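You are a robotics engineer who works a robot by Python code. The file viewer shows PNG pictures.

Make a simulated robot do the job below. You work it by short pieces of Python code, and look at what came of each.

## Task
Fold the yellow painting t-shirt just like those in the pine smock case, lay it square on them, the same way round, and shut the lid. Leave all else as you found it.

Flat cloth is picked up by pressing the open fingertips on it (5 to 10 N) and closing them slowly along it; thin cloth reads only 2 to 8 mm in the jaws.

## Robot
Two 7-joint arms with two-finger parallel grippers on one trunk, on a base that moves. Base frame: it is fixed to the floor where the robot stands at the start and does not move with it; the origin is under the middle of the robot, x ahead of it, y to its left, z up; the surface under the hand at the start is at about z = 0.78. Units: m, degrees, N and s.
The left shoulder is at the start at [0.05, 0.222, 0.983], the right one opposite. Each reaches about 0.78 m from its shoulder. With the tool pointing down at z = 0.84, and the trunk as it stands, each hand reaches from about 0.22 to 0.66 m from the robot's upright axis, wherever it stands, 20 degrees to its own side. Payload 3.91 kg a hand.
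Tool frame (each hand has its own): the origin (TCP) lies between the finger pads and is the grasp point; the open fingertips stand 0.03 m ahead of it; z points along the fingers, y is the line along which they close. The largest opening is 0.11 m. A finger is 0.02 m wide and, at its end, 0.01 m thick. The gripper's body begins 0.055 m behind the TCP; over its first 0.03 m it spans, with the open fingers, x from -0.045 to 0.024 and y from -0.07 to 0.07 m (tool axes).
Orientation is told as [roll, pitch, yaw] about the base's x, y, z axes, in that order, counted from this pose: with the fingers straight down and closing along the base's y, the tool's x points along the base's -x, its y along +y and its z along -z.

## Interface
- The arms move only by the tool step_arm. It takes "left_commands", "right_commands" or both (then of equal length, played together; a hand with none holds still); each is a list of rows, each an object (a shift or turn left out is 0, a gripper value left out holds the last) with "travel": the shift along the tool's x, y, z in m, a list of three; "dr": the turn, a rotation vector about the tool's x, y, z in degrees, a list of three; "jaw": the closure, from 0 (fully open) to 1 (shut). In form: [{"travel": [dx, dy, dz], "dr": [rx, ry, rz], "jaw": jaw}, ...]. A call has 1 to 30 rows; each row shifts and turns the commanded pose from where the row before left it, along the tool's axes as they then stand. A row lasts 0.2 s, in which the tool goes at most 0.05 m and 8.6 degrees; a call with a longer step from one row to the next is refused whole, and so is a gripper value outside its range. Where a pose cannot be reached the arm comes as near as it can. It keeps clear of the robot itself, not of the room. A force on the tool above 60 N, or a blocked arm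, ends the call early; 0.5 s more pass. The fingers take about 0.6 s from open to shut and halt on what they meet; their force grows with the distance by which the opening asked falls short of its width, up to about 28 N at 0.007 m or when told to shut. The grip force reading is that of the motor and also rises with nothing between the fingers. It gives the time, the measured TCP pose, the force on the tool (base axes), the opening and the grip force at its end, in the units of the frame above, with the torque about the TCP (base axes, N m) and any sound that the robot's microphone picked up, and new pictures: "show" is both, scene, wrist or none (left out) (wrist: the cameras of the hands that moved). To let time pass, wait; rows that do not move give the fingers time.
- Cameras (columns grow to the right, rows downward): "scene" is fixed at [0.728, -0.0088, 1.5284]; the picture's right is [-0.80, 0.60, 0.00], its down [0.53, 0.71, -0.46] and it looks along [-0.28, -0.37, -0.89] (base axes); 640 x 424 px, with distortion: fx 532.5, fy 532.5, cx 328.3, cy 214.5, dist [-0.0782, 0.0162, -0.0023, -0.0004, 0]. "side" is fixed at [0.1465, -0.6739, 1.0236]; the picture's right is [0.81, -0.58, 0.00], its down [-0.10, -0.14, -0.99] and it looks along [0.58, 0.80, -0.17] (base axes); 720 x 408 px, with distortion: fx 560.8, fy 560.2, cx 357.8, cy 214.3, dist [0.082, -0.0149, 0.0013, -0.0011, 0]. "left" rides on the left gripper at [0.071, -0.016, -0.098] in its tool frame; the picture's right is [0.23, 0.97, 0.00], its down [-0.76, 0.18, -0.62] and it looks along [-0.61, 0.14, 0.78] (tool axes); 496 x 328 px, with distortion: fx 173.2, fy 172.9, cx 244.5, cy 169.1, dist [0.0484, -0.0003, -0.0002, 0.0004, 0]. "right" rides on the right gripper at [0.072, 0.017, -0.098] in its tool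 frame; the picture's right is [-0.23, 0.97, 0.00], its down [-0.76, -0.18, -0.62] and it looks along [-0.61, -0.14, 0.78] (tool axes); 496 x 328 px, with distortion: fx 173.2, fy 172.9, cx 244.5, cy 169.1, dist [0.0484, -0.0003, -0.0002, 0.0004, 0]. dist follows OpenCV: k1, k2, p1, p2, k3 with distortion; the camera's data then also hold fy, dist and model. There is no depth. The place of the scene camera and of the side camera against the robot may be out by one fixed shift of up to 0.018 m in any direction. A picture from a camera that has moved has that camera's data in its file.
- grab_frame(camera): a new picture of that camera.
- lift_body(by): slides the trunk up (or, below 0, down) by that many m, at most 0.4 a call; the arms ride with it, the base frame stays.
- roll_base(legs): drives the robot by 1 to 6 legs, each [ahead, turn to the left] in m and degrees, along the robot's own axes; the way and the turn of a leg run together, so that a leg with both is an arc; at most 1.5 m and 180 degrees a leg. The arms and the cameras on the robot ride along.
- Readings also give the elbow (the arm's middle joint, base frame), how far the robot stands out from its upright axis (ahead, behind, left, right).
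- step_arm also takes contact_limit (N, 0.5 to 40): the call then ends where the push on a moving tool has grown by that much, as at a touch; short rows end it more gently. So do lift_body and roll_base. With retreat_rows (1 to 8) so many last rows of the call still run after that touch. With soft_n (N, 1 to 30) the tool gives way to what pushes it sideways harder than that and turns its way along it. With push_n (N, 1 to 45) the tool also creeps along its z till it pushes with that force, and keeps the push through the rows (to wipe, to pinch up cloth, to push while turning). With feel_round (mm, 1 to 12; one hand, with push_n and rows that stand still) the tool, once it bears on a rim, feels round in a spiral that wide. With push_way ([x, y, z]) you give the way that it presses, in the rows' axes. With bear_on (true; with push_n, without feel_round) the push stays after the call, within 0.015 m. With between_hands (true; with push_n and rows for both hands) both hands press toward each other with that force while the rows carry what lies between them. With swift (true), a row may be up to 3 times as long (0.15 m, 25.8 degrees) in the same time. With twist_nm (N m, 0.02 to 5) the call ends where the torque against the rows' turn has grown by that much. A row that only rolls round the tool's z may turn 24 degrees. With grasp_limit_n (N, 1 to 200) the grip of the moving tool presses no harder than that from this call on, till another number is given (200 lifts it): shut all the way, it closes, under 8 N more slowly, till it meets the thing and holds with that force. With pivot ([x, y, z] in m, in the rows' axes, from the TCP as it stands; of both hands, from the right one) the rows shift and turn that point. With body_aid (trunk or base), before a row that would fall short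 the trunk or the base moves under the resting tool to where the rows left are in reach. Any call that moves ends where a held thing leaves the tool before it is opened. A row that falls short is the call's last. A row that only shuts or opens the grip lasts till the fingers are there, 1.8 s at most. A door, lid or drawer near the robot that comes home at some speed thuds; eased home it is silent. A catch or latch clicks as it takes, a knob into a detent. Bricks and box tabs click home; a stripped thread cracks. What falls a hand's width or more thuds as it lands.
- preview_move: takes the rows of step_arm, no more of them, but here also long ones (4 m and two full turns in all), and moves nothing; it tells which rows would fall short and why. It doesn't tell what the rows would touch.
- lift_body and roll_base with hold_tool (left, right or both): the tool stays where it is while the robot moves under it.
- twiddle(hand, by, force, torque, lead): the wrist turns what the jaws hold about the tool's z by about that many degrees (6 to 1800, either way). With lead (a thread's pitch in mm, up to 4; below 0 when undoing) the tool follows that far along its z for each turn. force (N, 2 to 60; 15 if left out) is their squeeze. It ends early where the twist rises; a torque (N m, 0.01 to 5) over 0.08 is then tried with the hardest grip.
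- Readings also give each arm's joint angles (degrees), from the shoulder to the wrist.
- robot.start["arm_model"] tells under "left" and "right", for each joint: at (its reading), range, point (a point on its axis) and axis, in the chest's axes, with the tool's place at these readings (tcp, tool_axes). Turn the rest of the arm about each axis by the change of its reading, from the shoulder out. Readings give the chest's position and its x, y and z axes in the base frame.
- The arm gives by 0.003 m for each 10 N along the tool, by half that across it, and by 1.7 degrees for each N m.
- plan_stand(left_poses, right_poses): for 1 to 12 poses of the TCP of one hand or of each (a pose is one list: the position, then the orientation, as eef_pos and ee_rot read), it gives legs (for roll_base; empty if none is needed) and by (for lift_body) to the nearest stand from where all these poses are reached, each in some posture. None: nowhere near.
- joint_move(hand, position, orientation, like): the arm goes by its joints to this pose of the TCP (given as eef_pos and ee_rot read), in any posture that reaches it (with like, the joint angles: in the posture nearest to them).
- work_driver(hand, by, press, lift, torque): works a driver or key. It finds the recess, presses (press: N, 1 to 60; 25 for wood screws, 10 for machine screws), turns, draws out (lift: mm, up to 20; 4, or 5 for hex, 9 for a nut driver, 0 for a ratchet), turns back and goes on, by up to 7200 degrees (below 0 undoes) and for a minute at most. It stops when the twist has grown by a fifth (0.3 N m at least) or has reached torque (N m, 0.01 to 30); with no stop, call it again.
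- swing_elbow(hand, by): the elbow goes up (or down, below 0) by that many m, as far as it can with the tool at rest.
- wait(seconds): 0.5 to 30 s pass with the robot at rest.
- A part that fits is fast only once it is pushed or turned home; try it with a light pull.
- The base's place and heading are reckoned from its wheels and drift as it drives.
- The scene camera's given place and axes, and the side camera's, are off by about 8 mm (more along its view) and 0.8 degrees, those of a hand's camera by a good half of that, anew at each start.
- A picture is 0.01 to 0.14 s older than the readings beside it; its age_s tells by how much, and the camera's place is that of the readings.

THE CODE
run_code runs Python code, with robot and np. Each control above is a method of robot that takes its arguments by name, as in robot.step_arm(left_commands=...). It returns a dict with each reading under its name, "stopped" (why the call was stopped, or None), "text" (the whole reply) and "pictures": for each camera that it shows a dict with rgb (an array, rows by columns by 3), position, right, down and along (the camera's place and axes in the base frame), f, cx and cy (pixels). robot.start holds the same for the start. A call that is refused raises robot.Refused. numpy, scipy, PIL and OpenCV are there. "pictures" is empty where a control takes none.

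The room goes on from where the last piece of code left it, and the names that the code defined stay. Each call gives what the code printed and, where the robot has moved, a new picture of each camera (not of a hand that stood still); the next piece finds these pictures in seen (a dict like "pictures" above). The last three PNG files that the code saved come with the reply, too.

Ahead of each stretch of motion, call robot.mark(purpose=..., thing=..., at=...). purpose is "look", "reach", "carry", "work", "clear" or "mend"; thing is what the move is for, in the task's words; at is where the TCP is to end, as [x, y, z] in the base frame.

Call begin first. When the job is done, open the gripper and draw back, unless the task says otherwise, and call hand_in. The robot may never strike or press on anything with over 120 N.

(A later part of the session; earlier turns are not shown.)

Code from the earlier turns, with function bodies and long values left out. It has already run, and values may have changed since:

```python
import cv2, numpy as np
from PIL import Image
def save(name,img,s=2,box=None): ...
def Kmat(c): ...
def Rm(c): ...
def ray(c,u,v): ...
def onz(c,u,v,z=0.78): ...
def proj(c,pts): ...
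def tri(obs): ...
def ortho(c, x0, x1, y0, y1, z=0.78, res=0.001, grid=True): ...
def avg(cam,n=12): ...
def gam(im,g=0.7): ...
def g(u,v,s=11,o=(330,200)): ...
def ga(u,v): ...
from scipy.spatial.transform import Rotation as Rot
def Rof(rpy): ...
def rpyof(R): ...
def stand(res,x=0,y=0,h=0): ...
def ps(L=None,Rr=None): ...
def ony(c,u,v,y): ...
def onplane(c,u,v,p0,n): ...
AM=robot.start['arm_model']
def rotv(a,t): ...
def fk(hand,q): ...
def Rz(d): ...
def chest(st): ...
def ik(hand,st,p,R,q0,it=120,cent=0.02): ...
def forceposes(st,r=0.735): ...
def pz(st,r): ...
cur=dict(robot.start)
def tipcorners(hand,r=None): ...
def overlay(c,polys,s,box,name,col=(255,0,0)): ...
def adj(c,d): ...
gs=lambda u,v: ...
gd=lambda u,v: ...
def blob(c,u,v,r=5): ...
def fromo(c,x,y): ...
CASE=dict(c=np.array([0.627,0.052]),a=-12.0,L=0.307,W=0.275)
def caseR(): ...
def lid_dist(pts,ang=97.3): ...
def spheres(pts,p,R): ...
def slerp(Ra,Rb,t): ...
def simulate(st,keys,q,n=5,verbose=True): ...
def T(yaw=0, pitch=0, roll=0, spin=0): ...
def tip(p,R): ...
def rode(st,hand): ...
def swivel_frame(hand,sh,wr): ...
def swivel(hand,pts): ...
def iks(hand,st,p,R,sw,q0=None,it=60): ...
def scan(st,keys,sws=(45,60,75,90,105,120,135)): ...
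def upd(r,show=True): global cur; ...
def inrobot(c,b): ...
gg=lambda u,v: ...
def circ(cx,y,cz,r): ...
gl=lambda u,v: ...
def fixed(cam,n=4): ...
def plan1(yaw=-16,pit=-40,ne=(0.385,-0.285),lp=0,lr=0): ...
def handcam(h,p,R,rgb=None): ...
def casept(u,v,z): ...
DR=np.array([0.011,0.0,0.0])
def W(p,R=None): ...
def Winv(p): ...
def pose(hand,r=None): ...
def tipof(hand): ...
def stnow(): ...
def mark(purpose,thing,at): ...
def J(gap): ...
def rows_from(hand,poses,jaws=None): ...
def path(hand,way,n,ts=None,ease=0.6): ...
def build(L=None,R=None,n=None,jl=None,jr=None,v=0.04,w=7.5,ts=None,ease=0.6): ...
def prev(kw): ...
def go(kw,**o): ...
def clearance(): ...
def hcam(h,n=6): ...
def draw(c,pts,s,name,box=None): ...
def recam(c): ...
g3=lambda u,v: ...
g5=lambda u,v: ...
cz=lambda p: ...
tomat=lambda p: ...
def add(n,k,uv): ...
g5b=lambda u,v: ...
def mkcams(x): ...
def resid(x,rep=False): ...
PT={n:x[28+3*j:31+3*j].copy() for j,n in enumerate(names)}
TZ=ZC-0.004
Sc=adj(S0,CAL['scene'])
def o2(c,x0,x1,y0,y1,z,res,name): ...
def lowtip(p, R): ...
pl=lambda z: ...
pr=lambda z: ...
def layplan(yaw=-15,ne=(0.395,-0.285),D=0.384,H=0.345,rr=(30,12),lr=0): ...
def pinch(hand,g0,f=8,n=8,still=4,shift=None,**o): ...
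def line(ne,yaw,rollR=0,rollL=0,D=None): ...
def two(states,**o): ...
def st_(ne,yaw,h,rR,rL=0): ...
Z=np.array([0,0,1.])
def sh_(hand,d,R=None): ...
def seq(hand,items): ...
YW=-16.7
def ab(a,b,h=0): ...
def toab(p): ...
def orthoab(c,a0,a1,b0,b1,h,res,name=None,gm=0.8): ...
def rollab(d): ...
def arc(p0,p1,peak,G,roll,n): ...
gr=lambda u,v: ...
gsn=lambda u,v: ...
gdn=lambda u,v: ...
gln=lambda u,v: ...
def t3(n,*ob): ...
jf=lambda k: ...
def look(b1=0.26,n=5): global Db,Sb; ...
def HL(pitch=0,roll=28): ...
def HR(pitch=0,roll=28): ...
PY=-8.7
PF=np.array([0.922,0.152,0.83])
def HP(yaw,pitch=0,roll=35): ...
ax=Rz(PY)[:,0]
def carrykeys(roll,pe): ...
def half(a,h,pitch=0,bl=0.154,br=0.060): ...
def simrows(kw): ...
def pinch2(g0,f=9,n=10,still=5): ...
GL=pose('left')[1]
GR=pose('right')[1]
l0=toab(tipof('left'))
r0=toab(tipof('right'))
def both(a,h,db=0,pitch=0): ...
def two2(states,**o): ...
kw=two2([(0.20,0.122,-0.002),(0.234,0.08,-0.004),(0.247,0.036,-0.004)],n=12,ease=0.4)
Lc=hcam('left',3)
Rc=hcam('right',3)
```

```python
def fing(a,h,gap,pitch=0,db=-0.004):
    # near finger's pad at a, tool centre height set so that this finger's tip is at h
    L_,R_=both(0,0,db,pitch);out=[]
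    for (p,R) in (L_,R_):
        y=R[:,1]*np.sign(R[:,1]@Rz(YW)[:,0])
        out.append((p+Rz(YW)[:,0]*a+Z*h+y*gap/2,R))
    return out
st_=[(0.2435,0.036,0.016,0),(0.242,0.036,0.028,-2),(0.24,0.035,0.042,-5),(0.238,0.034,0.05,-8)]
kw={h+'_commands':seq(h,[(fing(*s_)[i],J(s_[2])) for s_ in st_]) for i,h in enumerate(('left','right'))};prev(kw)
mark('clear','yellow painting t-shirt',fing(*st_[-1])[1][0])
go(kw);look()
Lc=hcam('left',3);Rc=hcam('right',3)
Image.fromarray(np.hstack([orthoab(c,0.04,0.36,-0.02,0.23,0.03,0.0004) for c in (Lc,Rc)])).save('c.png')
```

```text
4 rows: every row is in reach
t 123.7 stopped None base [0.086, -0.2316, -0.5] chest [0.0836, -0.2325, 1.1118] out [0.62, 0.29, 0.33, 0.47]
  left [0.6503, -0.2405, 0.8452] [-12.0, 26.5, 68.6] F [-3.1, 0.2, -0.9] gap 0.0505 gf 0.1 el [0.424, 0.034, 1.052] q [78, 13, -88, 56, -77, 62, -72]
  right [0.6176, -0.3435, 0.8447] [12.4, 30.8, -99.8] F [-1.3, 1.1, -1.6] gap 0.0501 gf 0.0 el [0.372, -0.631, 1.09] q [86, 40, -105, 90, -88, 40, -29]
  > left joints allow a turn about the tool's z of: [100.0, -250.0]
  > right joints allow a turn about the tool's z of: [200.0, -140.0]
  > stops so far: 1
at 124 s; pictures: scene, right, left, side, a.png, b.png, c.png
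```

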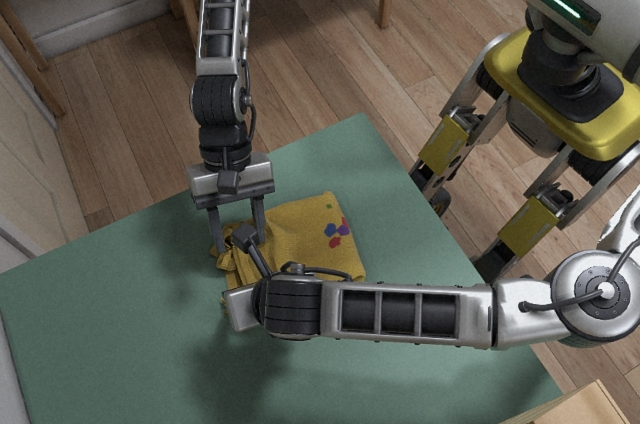

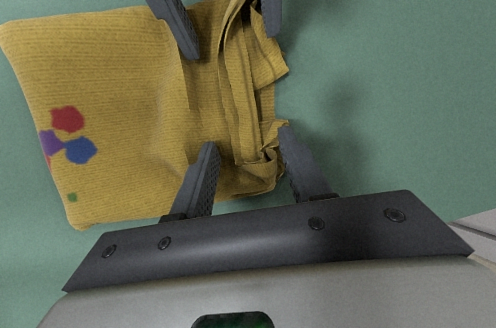

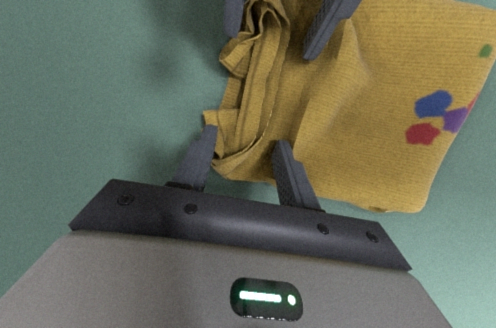

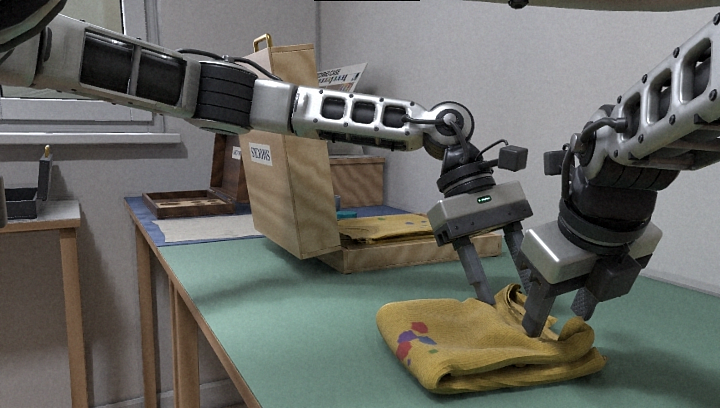

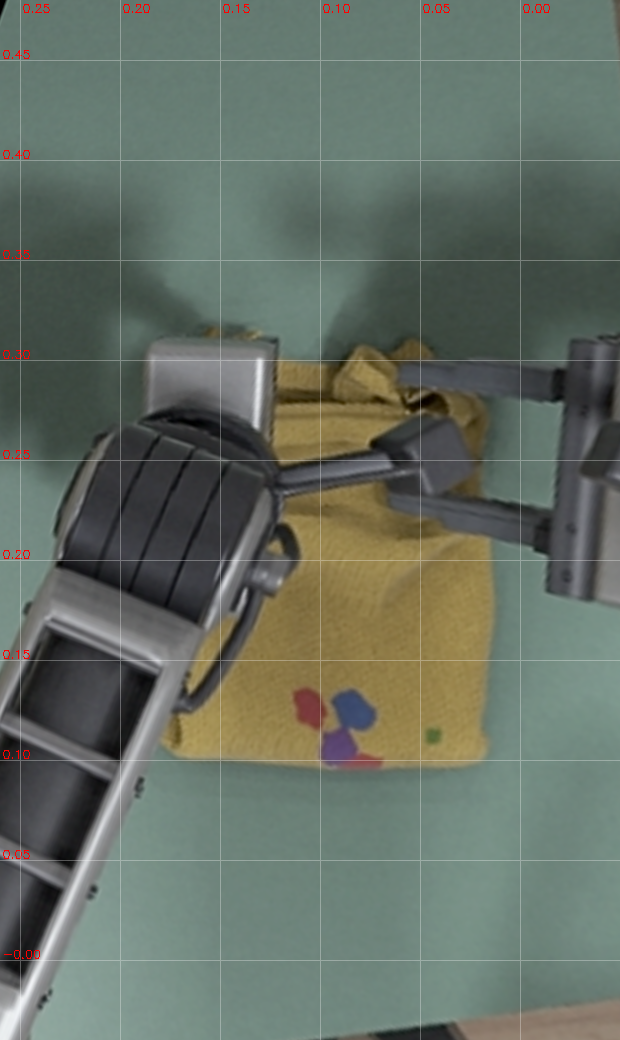

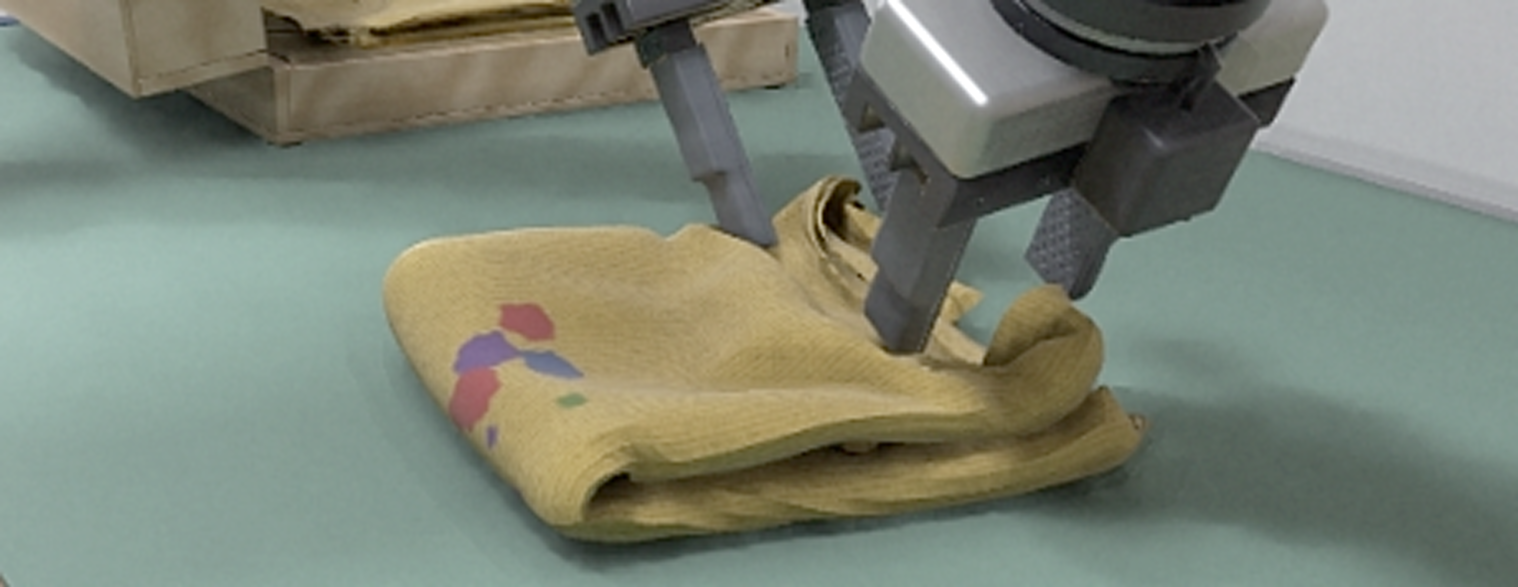

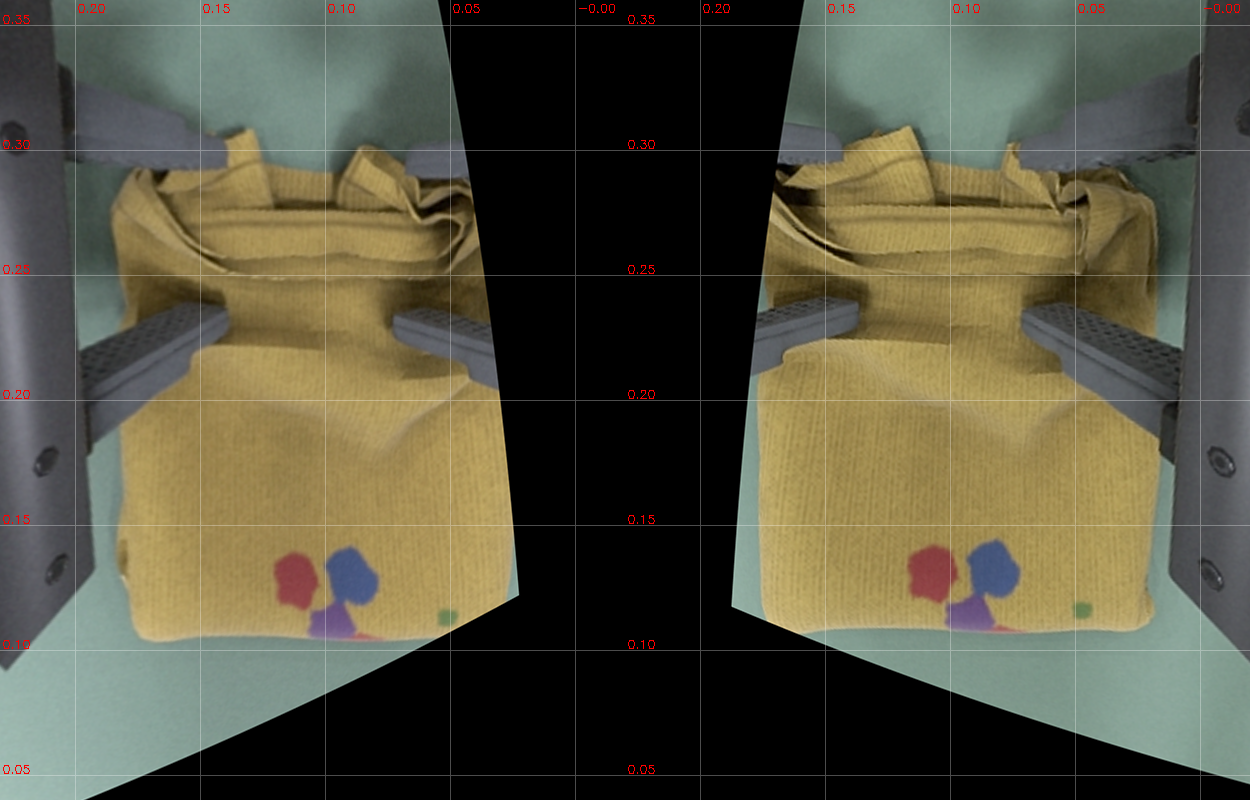

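```python
st_=[(0.238,0.027,0.05,-10),(0.24,0.022,0.05,-12),(0.248,0.021,0.05,-14),(0.258,0.021,0.05,-16),(0.268,0.021,0.05,-18),(0.278,0.02,0.05,-20),(0.288,0.02,0.05,-22),(0.297,0.02,0.05,-23),(0.305,0.021,0.05,-24),(0.312,0.028,0.05,-24),(0.314,0.045,0.05,-24),(0.31,0.065,0.05,-23),(0.30,0.085,0.05,-21)]
kw={h+'_commands':seq(h,[(fing(*s_)[i],J(s_[2])) for s_ in st_]) for i,h in enumerate(('left','right'))};prev(kw);simrows(kw)
mark('work','yellow painting t-shirt',fing(*st_[8])[1][0])
go(kw);clearance();look()
Lc=hcam('left',3);Rc=hcam('right',3)
Image.fromarray(np.hstack([orthoab(c,0.04,0.36,-0.02,0.23,0.02,0.0004) for c in (Lc,Rc)])).save('c.png')
```

```text
13 rows: every row is in reach
sim {'lid': [0.05, 0.05, 0.054, 0.06, 0.068, 0.071, 0.058], 'arms': [0.029, 0.029, 0.029, 0.029, 0.029, 0.029, 0.029]} mar 29.46193648368995 err 1.1830025996717377e-06
t 127.2 stopped None base [0.086, -0.2315, -0.5] chest [0.0838, -0.2322, 1.1112] out [0.67, 0.29, 0.32, 0.46]
  left [0.7029, -0.2553, 0.8996] [-26.0, 24.7, 62.3] F [-3.6, -0.1, -1.3] gap 0.0496 gf 0.1 el [0.429, 0.016, 1.07] q [82, 9, -85, 49, -80, 57, -78]
  right [0.6706, -0.3587, 0.9002] [26.9, 28.5, -92.5] F [-0.6, -0.1, -0.8] gap 0.0501 gf 0.0 el [0.375, -0.628, 1.113] q [92, 39, -104, 87, -94, 39, -30]
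  > left joints allow a turn about the tool's z of: [90.0, -260.0]
  > right joints allow a turn about the tool's z of: [200.0, -140.0]
  > stops so far: 1
  left tip [ 0.7182 -0.2738  0.8751] swivel 97 lid 0.059
  right tip [ 0.6929 -0.3487  0.8767] swivel 79 lid 0.378
  arms 0.029
at 127 s; pictures: scene, right, left, side, a.png, b.png, c.png
```

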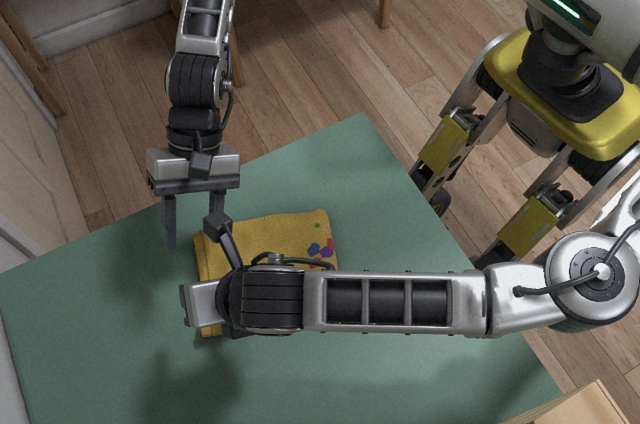

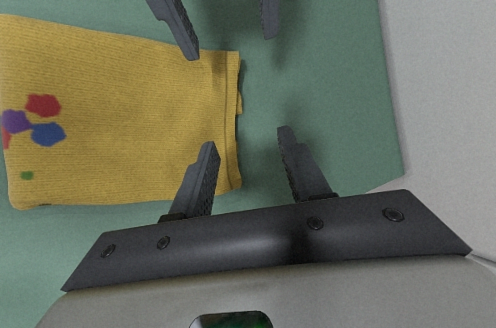

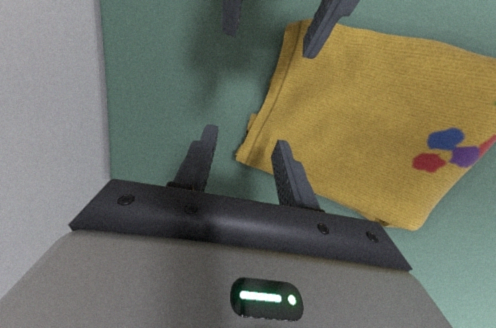

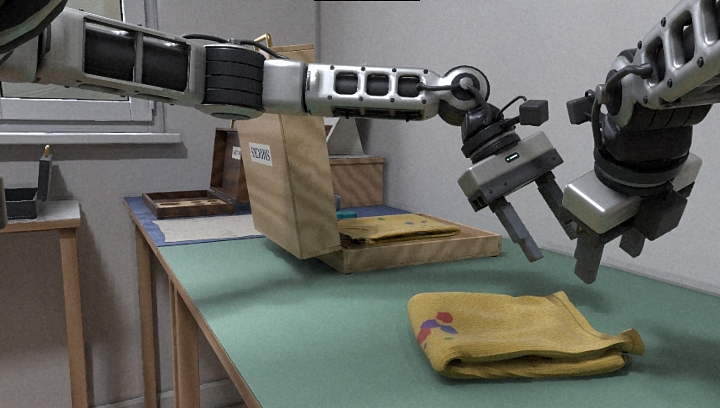

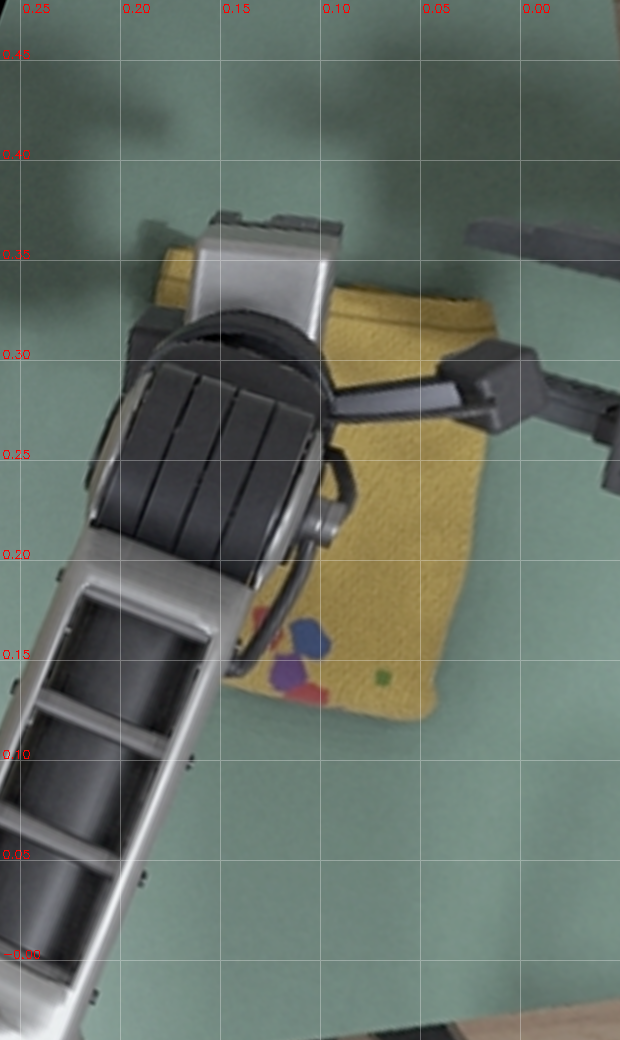

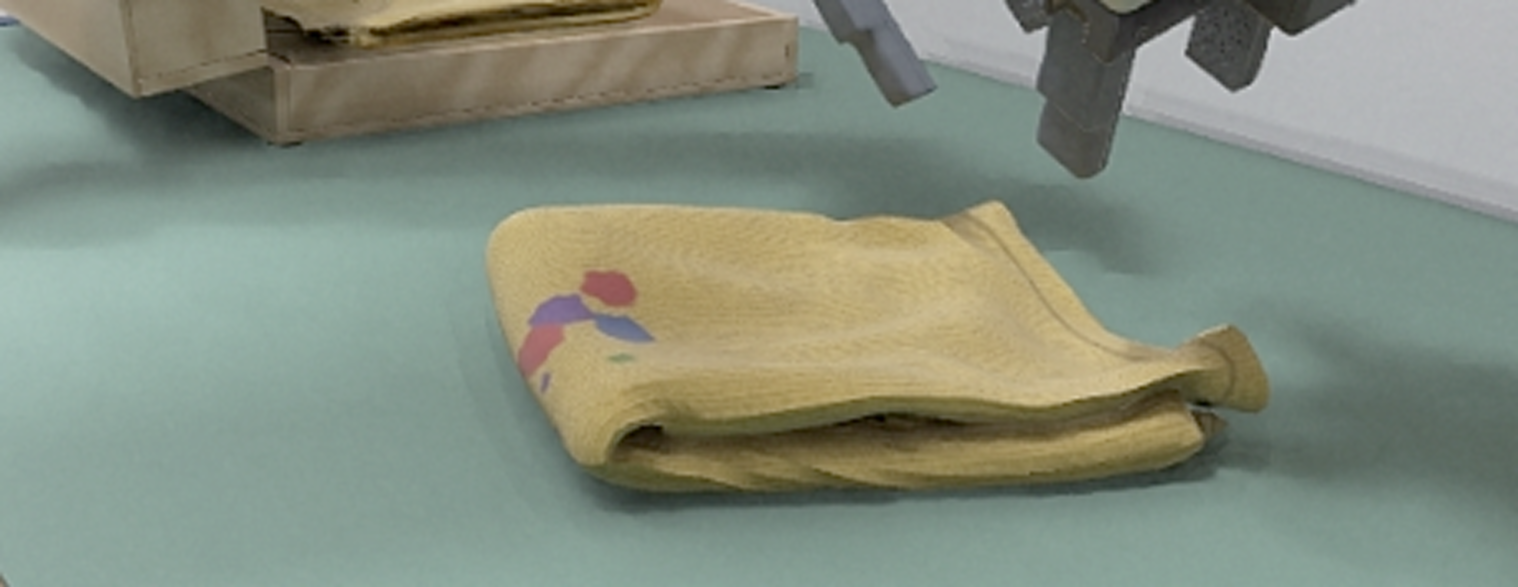

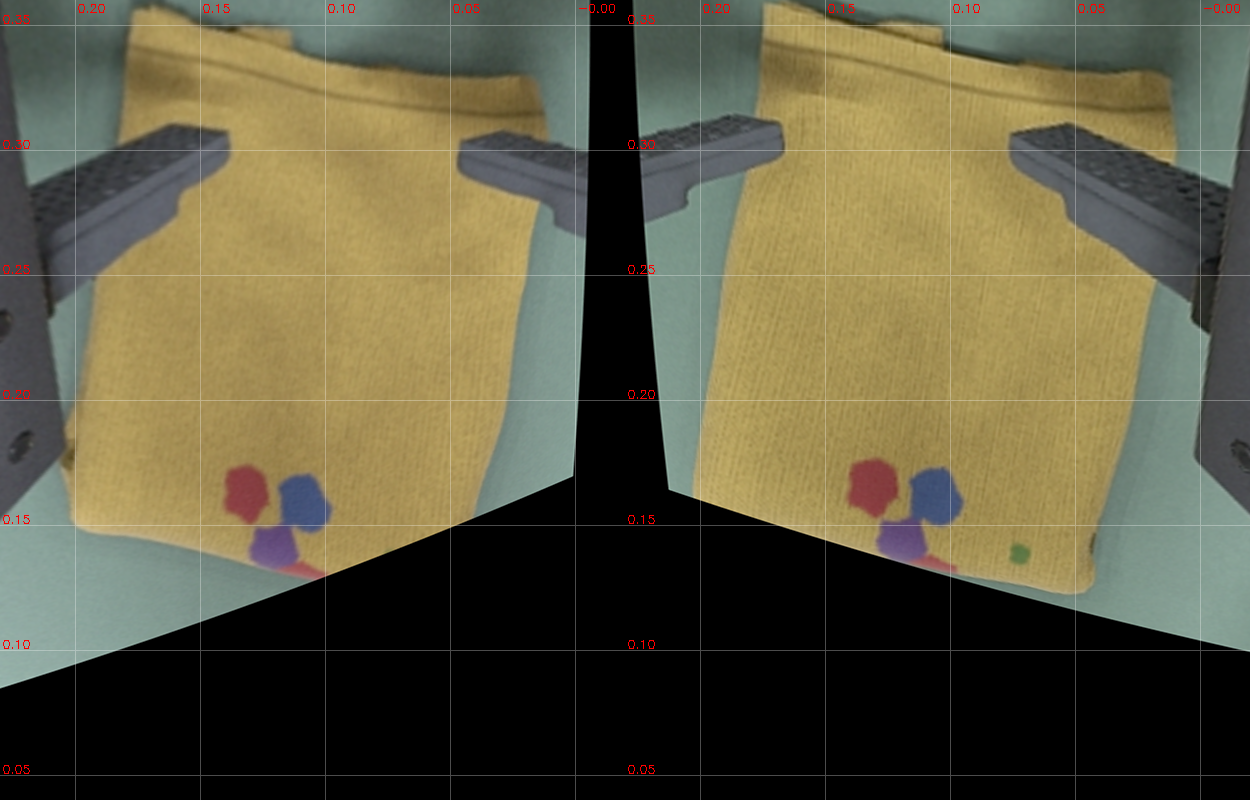

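```python
print('wall',onz(Sc,600,3,0),onz(Sc,639,33,0))
for st in [(-0.075,-0.3,30,0.1),(-0.15,-0.3,30,0.1),(-0.15,-0.225,30,0.1),(-0.075,-0.3,0,0.1),(-0.15,-0.3,0,0.1)]:
    f=forceposes(st,0.70);r=robot.plan_stand(left_poses=f['left'],right_poses=f['right']);b=cur['robot x, y, heading']
    print(st,stand(r,b[0],b[1],b[2]))
PKY=-26;PK=ab(0.133,0.123,0)
def carrykeys(roll,pe):
    pa=Rz(PKY)[:,0]
    return [('pick',dict(right=lowtip(PK+0.008*pa+[0,0,0.003],HP(PKY,0,roll)))),('hang',dict(right=lowtip(PK+0.11*pa+[0,0,0.25],HP(PKY,0,roll)))),
    ('above',dict(right=lowtip(PF-0.19*ax+[0,0,0.21],HP(PY,0,roll)))),('mid',dict(right=lowtip(PF-0.08*ax+[0,0,0.15],HP(PY,pe/2,roll)))),('rel',dict(right=lowtip(PF-0.022*ax+[0,0,0.025],HP(PY,pe,roll))))]
for st in [(0.215,0.03,22,0.13),(0.215,0.03,24,0.06),(0.225,0.06,20,0.13),(0.225,0.09,24,0.13),(0.21,0.0,22,0.05)]:
    print(st,'clear %.3f rel %.0f'%((0.3175+(st[1]+0.4255)*0.162-st[0])*0.987,st[2]+9.2));scan(st,carrykeys(36,0))
```

```text
wall [-1.2693 -0.7149  0.    ] [-1.2613 -0.505   0.    ]
(-0.075, -0.3, 30, 0.1) (np.float64(-0.065), np.float64(-0.305), 29.5, 0.0, 'clear 0.401')
(-0.15, -0.3, 30, 0.1) (np.float64(-0.14), np.float64(-0.304), 29.5, 0.0, 'clear 0.476')
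(-0.15, -0.225, 30, 0.1) (np.float64(-0.139), np.float64(-0.23), 29.5, 0.0, 'clear 0.486')
(-0.075, -0.3, 0, 0.1) (np.float64(-0.065), np.float64(-0.305), -0.5, 0.0, 'clear 0.401')
(-0.15, -0.3, 0, 0.1) (np.float64(-0.14), np.float64(-0.304), -0.5, 0.0, 'clear 0.476')
(0.215, 0.03, 22, 0.13) clear 0.174 rel 31
pick    | R -58/24 -37/24  10/24   2/24   4/24  12/24  12/24 d0.279
hang    | R -84/24 -71/24  14/24  20/24  25/24   5/24   6/24 d0.346
above   | R   9/ 4  24/ 4  41/ 4  50/ 4  40/ 4  29/ 4  19/ 4 d0.445
mid     | R   8/13  23/14  39/14  52/14  44/14  36/13  29/12 d0.523
rel     | R  11/11  26/11  28/12  28/12  28/11  28/11  28/10 d0.576
(0.215, 0.03, 24, 0.06) clear 0.174 rel 33
pick    | R -66/24 -48/24   3/24  -1/24  -6/24   6/24   6/24 d0.250
hang    | R -83/24 -72/24   8/24  16/24  24/24 -13/24   3/24 d0.372
above   | R   9/ 4  24/ 4  41/ 4  44/ 4  34/ 4  24/ 4  13/ 4 d0.460
mid     | R   7/12  22/13  39/13  45/14  38/13  30/13  23/12 d0.527
rel     | R   9/12  24/13  38/13  38/13  38/13  38/12  36/11 d0.563
(0.225, 0.06, 20, 0.13) clear 0.169 rel 29
pick    | R -57/22 -37/22   9/22   2/22  -5/22  16/22  14/22 d0.296
hang    | R -84/22 -71/22  14/22  20/22  25/22   4/22   4/22 d0.362
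above   | R   8/ 4  23/ 4  40/ 4  50/ 4  39/ 4  28/ 4  17/ 4 d0.430
mid     | R   7/13  22/14  39/14  52/14  43/14  35/13  27/12 d0.511
rel     | R  10/11  25/12  37/13  37/13  37/12  37/12  37/10 d0.564
(0.225, 0.09, 24, 0.13) clear 0.174 rel 33
pick    | R -51/18 -35/18   1/18  -4/18 -11/18  15/18  10/18 d0.320
hang    | R -80/18 -67/18   9/18  14/18  18/18  -1/18   1/18 d0.384
above   | R   0/ 4  14/ 4  34/ 4  42/ 4  39/ 4  27/ 4  16/ 4 d0.402
mid     | R   0/13  16/14  35/14  52/14  43/14  33/13  24/12 d0.486
rel     | R   6/11  23/12  40/13  51/14  51/13  44/12  37/11 d0.541
(0.21, 0.0, 22, 0.05) clear 0.174 rel 31
pick    | R -73/27 -53/27   1/27   1/27   0/27   1/27   1/27 d0.227
hang    | R -85/27 -76/27  11/27  21/27  26/27 -12/27   5/27 d0.363
above   | R  14/ 4  29/ 4  45/ 4  42/ 4  33/ 4  24/ 4  15/ 4 d0.489
mid     | R  11/11  26/12  41/12  42/13  37/12  31/12  25/11 d0.553
rel     | R  11/ 9  12/ 9  12/ 9  12/ 9  12/ 9  12/ 9  12/ 9 d0.586
at 127 s; pictures: scene, side
```

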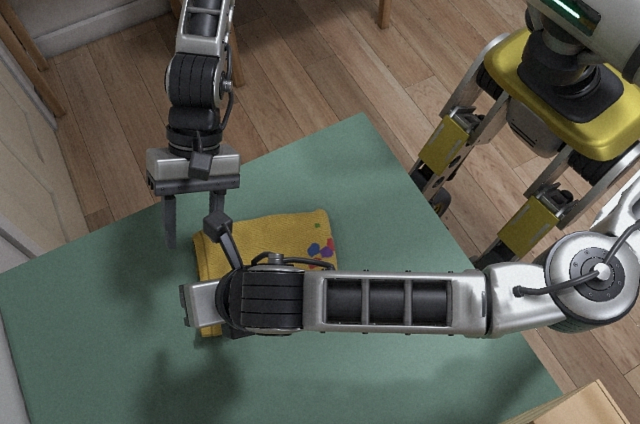

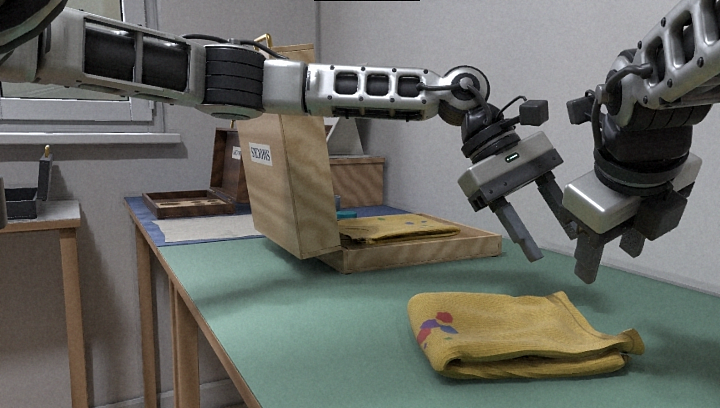

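```python
pa=Rz(PKY)[:,0]
RP=HP(PKY,-2,36)
restR=T(0,0,-10,50)
Lw=[tip([0.60,-0.235,0.895],slerp(pose('left')[1],restR,0.35)),tip([0.45,-0.16,0.92],slerp(pose('left')[1],restR,0.7)),tip([0.36,-0.05,0.95],restR)]
Rw=[tip([0.665,-0.36,0.89],slerp(pose('right')[1],RP,0.3)),tip([0.59,-0.31,0.885],slerp(pose('right')[1],RP,0.7)),lowtip(PK+0.008*pa+[0,0,0.075],RP)]
kw=build(L=Lw,R=Rw,ts=[0.35,0.7,1],jr=J(0.046));prev(kw);simrows(kw)
```

```text
17 rows: every row is in reach
sim {'lid': [0.053, 0.04, 0.033, 0.034, 0.051, 0.079, 0.109, 0.134, 0.143], 'arms': [0.03, 0.04, 0.061, 0.094, 0.117, 0.132, 0.151, 0.17, 0.184]} mar 1.0 err 0.0036707112594852346
at 127 s; pictures: scene, side
```

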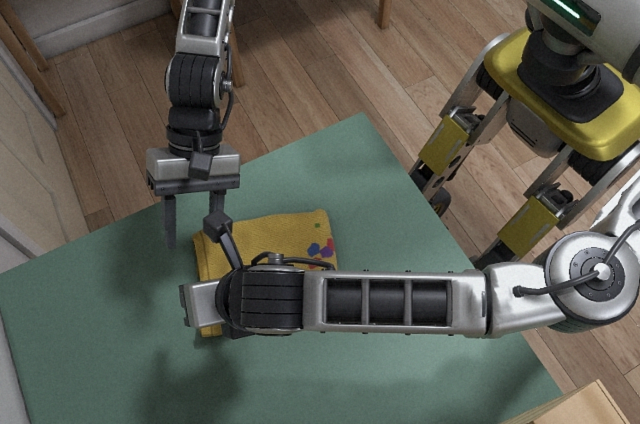

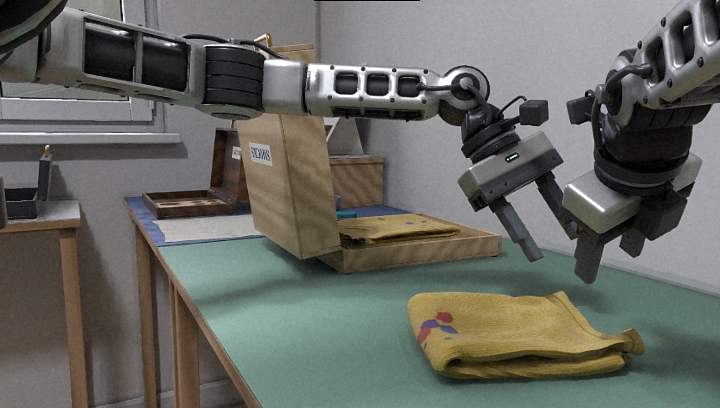

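```python
print(CASE,PT,PF,ax,PK,PKY,DR)
S=fixed('scene',5);D=fixed('side',5)
save('a.png',gam(S['rgb']),2);save('b.png',gam(D['rgb']),2)
```

```text
{'c': array([0.635 , 0.0616]), 'a': -10.3, 'L': 0.313, 'W': 0.274} {'hemL': array([ 0.4697, -0.0759,  0.7824]), 'hemR': array([ 0.471 , -0.4032,  0.7849]), 'A': array([ 0.7906, -0.3062,  0.7848]), 'B': array([ 0.7505, -0.2588,  0.7847]), 'G': array([ 0.7746, -0.1743,  0.7849]), 'H': array([ 0.6647, -0.1923,  0.7848]), 'red': array([ 0.6505, -0.2567,  0.7843]), 'blue': array([ 0.6517, -0.2307,  0.7846]), 'corner': array([ 0.3175, -0.4255,  0.7814]), 'C': array([ 0.718 , -0.2576,  0.7847]), 'D': array([ 0.7395, -0.2201,  0.7845]), 'E': array([ 0.7492, -0.1773,  0.7846]), 'P': array([ 0.7076, -0.1914,  0.7844]), 'tipL': array([0.8062, 0.0204, 0.7841]), 'tipR': array([ 0.8095, -0.5014,  0.7842]), 'lowR': array([ 0.7156, -0.4426,  0.7847]), 'pA': array([0.8405, 0.2276, 0.8282]), 'pB': array([0.8718, 0.1763, 0.8239]), 'pC': array([0.9039, 0.1697, 0.8248]), 'pD': array([0.8763, 0.1369, 0.8248]), 'pE': array([0.8612, 0.1007, 0.8302]), 'pG': array([0.8361, 0.1008, 0.8308]), 'pP': array([0.9057, 0.1074, 0.8256]), 'cFR': array([0.9432, 0.0036, 0.8203]), 'cFL': array([0.9888, 0.2731, 0.821 ]), 'cNR': array([0.635 , 0.0616, 0.821 ]), 'lidBT': array([0.5203, 0.0813, 1.125 ]), 'lidBB': array([0.5658, 0.0745, 0.8134])} [0.922 0.152 0.83 ] [ 0.9885 -0.1513  0.    ] [ 0.5287 -0.2384  0.7805] -26 [ 0.0092  0.0031 -0.5059]
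at 127 s; pictures: a.png, b.png
```

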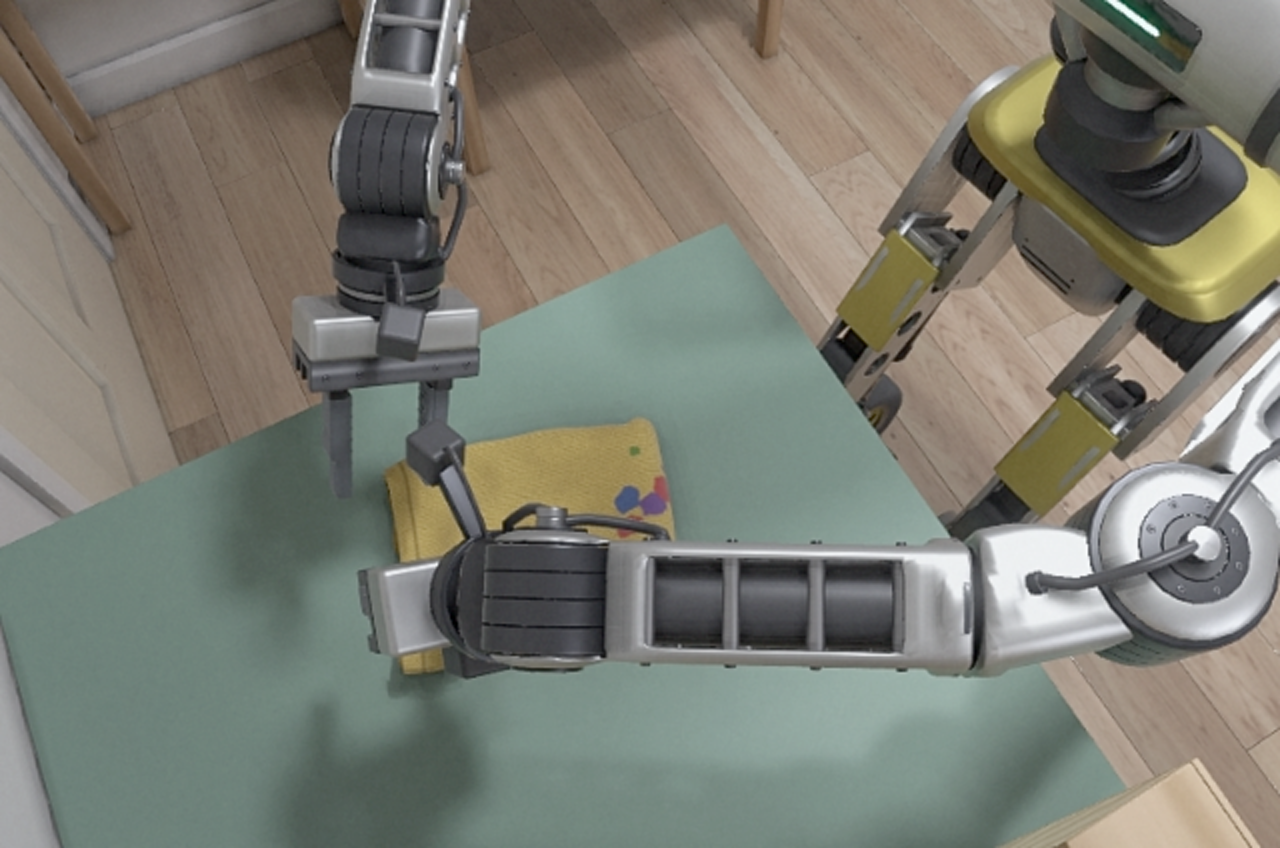

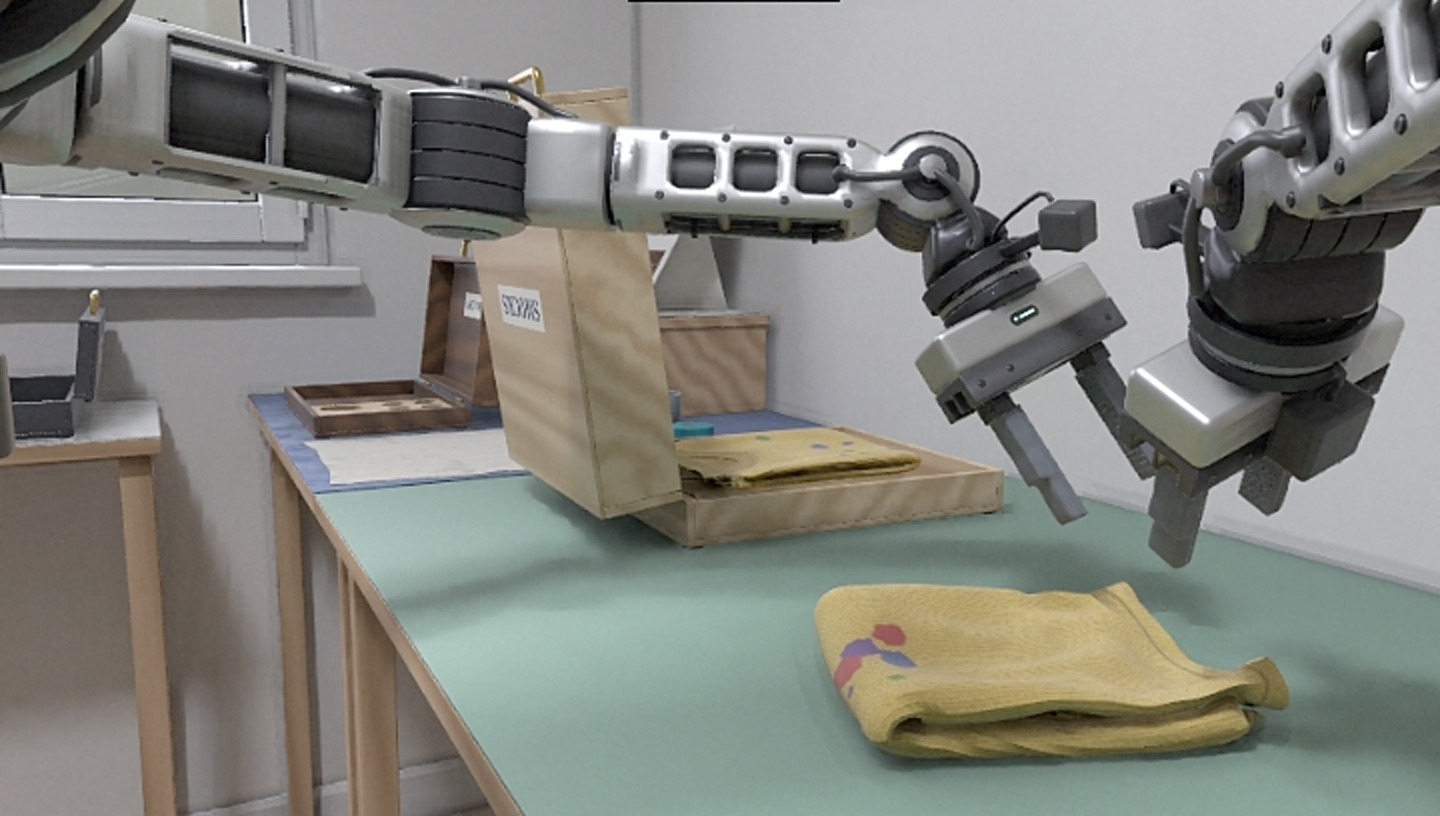

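```python
def kwkeys(kw):
    n=len(list(kw.values())[0]);P_={h:pose(h) for h in ('left','right')};keys=[]
    for i in range(n):
        for h in P_:
            if h+'_commands' in kw:
                r=kw[h+'_commands'][i];p,R=P_[h];P_[h]=(p+R@np.array(r.get('travel',[0,0,0])),R@Rot.from_rotvec(np.radians(r.get('dr',[0,0,0]))).as_matrix())
        keys.append((str(i),dict(P_)))
    return keys
keys=kwkeys(kw)
q,res=simulate(stnow(),keys,{h:cur[h+'_joint angles'] for h in ('left','right')},n=1)
for k,K in keys[::2]: print(k,K['left'][0],rpyof(K['left'][1]),K['right'][0],rpyof(K['right'][1]))
print(AM['left']['range'],AM['right']['range'],rpyof(restR),stnow())
```

```text
0       err 0.000 lid 0.053 arms 0.030 mar  34 L [ 82  11 -86  53 -80  57 -76] [0.44 0.03 1.07] R [  92   39 -104   87  -93   39  -31] [ 0.38 -0.63  1.11]
1       err 0.000 lid 0.046 arms 0.034 mar  36 L [ 83  13 -87  58 -81  58 -73] [0.44 0.04 1.08] R [  92   40 -104   87  -92   40  -31] [ 0.38 -0.63  1.11]
2       err 0.000 lid 0.040 arms 0.040 mar  39 L [ 84  16 -88  64 -82  58 -70] [0.44 0.05 1.08] R [  92   40 -103   87  -91   41  -31] [ 0.38 -0.63  1.12]
3       err 0.000 lid 0.035 arms 0.049 mar  42 L [ 85  19 -89  71 -83  59 -66] [0.43 0.07 1.09] R [  92   41 -103   88  -90   41  -31] [ 0.37 -0.64  1.12]
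4       err 0.000 lid 0.033 arms 0.061 mar  44 L [ 86  22 -90  78 -85  60 -63] [0.43 0.08 1.09] R [  93   42 -103   89  -89   42  -30] [ 0.37 -0.64  1.12]
5       err 0.000 lid 0.034 arms 0.076 mar  44 L [ 88  25 -91  85 -86  61 -59] [0.43 0.1  1.1 ] R [  93   43 -103   91  -89   42  -29] [ 0.37 -0.65  1.12]
6       err 0.000 lid 0.034 arms 0.094 mar  44 L [ 89  29 -92  93 -86  63 -56] [0.42 0.11 1.11] R [  93   44 -103   93  -88   43  -27] [ 0.36 -0.65  1.12]
7       err 0.000 lid 0.039 arms 0.111 mar  43 L [ 91  33 -92 101 -87  65 -52] [0.41 0.13 1.11] R [  94   45 -103   96  -89   43  -24] [ 0.36 -0.65  1.12]
8       err 0.000 lid 0.051 arms 0.117 mar  34 L [ 92  37 -93 110 -87  67 -48] [0.4  0.15 1.12] R [  94   45 -104  100  -91   43  -18] [ 0.36 -0.65  1.12]
9       err 0.000 lid 0.065 arms 0.123 mar  26 L [ 94  41 -93 118 -87  69 -46] [0.39 0.17 1.13] R [  94   45 -104  103  -93   42  -12] [ 0.36 -0.65  1.12]
10      err 0.000 lid 0.079 arms 0.132 mar  20 L [ 96  45 -93 124 -86  71 -44] [0.37 0.18 1.13] R [  94   45 -105  106  -95   42   -6] [ 0.36 -0.65  1.12]
11      err 0.000 lid 0.093 arms 0.141 mar  14 L [ 97  49 -92 130 -84  73 -44] [0.36 0.2  1.14] R [  94   44 -105  109  -98   42   -1] [ 0.36 -0.65  1.12]
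12      err 0.000 lid 0.109 arms 0.151 mar  10 L [ 99  53 -92 134 -82  76 -45] [0.34 0.22 1.14] R [  94   42 -105  110 -100   42    4] [ 0.37 -0.64  1.12]
13      err 0.000 lid 0.122 arms 0.161 mar   6 L [100  58 -91 138 -80  78 -47] [0.32 0.23 1.14] R [  93   40 -105  111 -102   42    8] [ 0.37 -0.63  1.12]
14      err 0.000 lid 0.134 arms 0.170 mar   3 L [102  62 -90 141 -77  81 -49] [0.3  0.24 1.14] R [  92   39 -105  112 -105   42   13] [ 0.38 -0.63  1.12]
15      err 0.000 lid 0.141 arms 0.178 mar   1 L [103  66 -90 143 -75  83 -52] [0.29 0.25 1.14] R [  91   37 -105  112 -106   42   16] [ 0.39 -0.62  1.11]
16      err 0.004 lid 0.143 arms 0.184 mar   1 L [103  69 -89 143 -73  85 -55] [0.27 0.26 1.14] R [  91   36 -105  112 -108   42   18] [ 0.39 -0.61  1.11]
0 [ 0.7034 -0.256   0.9013] [-25.4479  24.1444  61.5062] [ 0.6782 -0.3636  0.9021] [ 26.3536  28.7784 -93.4762]
2 [ 0.6757 -0.249   0.9068] [-23.7498  22.4564  60.5946] [ 0.6741 -0.3695  0.9074] [ 24.6521  29.6073 -94.9455]
4 [ 0.6348 -0.236   0.9146] [-21.4322  20.2085  59.2905] [ 0.6639 -0.3726  0.9124] [ 22.284   30.6689 -97.0018]
6 [ 0.5822 -0.217   0.9244] [-18.6989  17.6499  57.6709] [ 0.6478 -0.3721  0.9139] [ 19.1894  31.9035 -99.7064]
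8 [ 0.5152 -0.1894  0.9354] [-15.7554  15.0183  55.8385] [ 0.6162 -0.3543  0.9125] [  14.9904   33.3201 -103.4028]
10 [ 0.4529 -0.1544  0.9475] [-12.8179  12.5292  53.929 ] [ 0.5822 -0.3266  0.9096] [  10.7107   34.4799 -107.1955]
12 [ 0.4086 -0.114   0.9602] [-10.1198  10.3695  52.112 ] [ 0.5585 -0.2986  0.903 ] [   7.1872   35.2337 -110.3329]
14 [ 0.3776 -0.0737  0.9716] [-7.9137  8.6963 50.5863] [ 0.5412 -0.2703  0.8931] [   4.3382   35.7171 -112.8775]
16 [ 0.36   -0.0448  0.9795] [-6.4664  7.6443 49.5675] [ 0.5308 -0.25    0.8856] [   2.4716   35.9746 -114.5475]
[[-66.0, 170.0], [-23.0, 147.0], [-147.0, 147.0], [2.0, 144.0], [-164.0, 164.0], [-115.0, 115.0], [-172.0, 172.0]] [[-66.0, 170.0], [-23.0, 147.0], [-147.0, 147.0], [2.0, 144.0], [-164.0, 164.0], [-115.0, 115.0], [-172.0, 172.0]] [-6.4664  7.6443 49.5675] (np.float64(0.09303988963860974), np.float64(-0.22904604769854342), np.float64(-1.005893507760504), np.float64(0.12819999999999998))
at 127 s; pictures: none, as the robot has not moved
```

```python
n=len(keys);Lp=[]
for i,(k,K) in enumerate(keys):
    s=np.clip((i-6)/(n-7),0,1);s=3*s*s-2*s**3
    Lp.append((K['left'][0]+s*np.array([0.018,0.0,-0.045]),K['left'][1]))
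kw2={'left_commands':rows_from('left',Lp,[r.get('jaw') for r in kw['left_commands']]),'right_commands':kw['right_commands']}
simrows(kw2);t=prev(kw2)
print(max(np.linalg.norm(r['travel']) for r in kw2['left_commands']))
```

```text
sim {'lid': [0.053, 0.04, 0.033, 0.034, 0.05, 0.075, 0.1, 0.119, 0.126], 'arms': [0.03, 0.04, 0.061, 0.094, 0.117, 0.13, 0.146, 0.16, 0.17]} mar 2.564547427180372 err 1.251459074677776e-07
17 rows: every row is in reach
0.036530120030906825
at 127 s; pictures: scene, side
```

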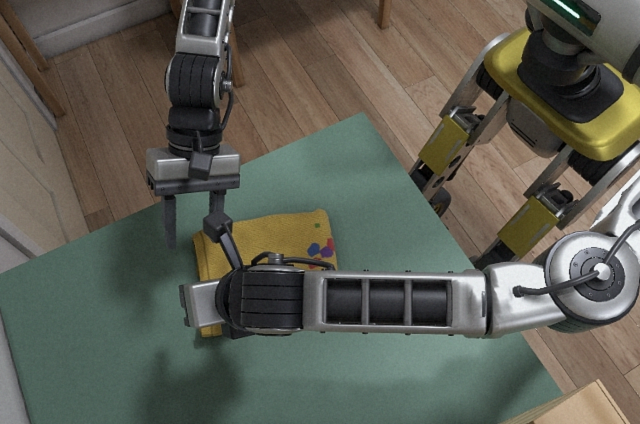

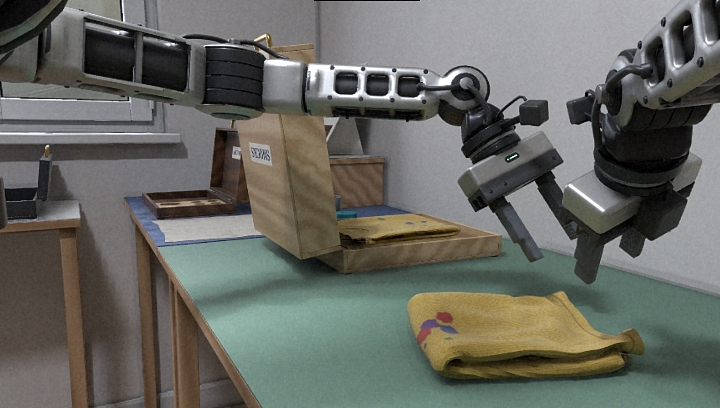

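```python
pa=Rz(PKY)[:,0]
mark('reach','yellow painting t-shirt',keys[-1][1]['right'][0])
r=go(kw2);clearance()
S=fixed('scene',5);D=fixed('side',5);Rh=hcam('right')
o2(S,0.44,0.80,-0.46,-0.10,TZ+0.018,0.0004,'a.png');save('b.png',gam(D['rgb']),3.3,(360,200,720,408));save('c.png',gam(Rh['rgb']),2.5)
```

```text
t 131.1 stopped None base [0.086, -0.2316, -0.5] chest [0.0838, -0.2325, 1.1113] out [0.48, 0.29, 0.55, 0.44]
  left [0.3674, -0.0455, 0.9343] [-6.7, 7.8, 50.0] F [-2.2, -1.0, -0.4] gap 0.0496 gf 0.0 el [0.264, 0.258, 1.128] q [98, 68, -96, 141, -84, 79, -57]
  right [0.5211, -0.2488, 0.8856] [2.1, 36.0, -114.2] F [-0.6, 1.4, -1.6] gap 0.0461 gf 0.0 el [0.385, -0.614, 1.112] q [92, 36, -106, 112, -108, 41, 18]
  > left joints allow a turn about the tool's z of: [110.0, -230.0]
  > right joints allow a turn about the tool's z of: [160.0, -230.0]
  > stops so far: 1
  left tip [ 0.3783 -0.0502  0.9048] swivel 88 lid 0.126
  right tip [ 0.5385 -0.234   0.8613] swivel 80 lid 0.300
  arms 0.170
at 131 s; pictures: scene, right, left, side, a.png, b.png, c.png
```

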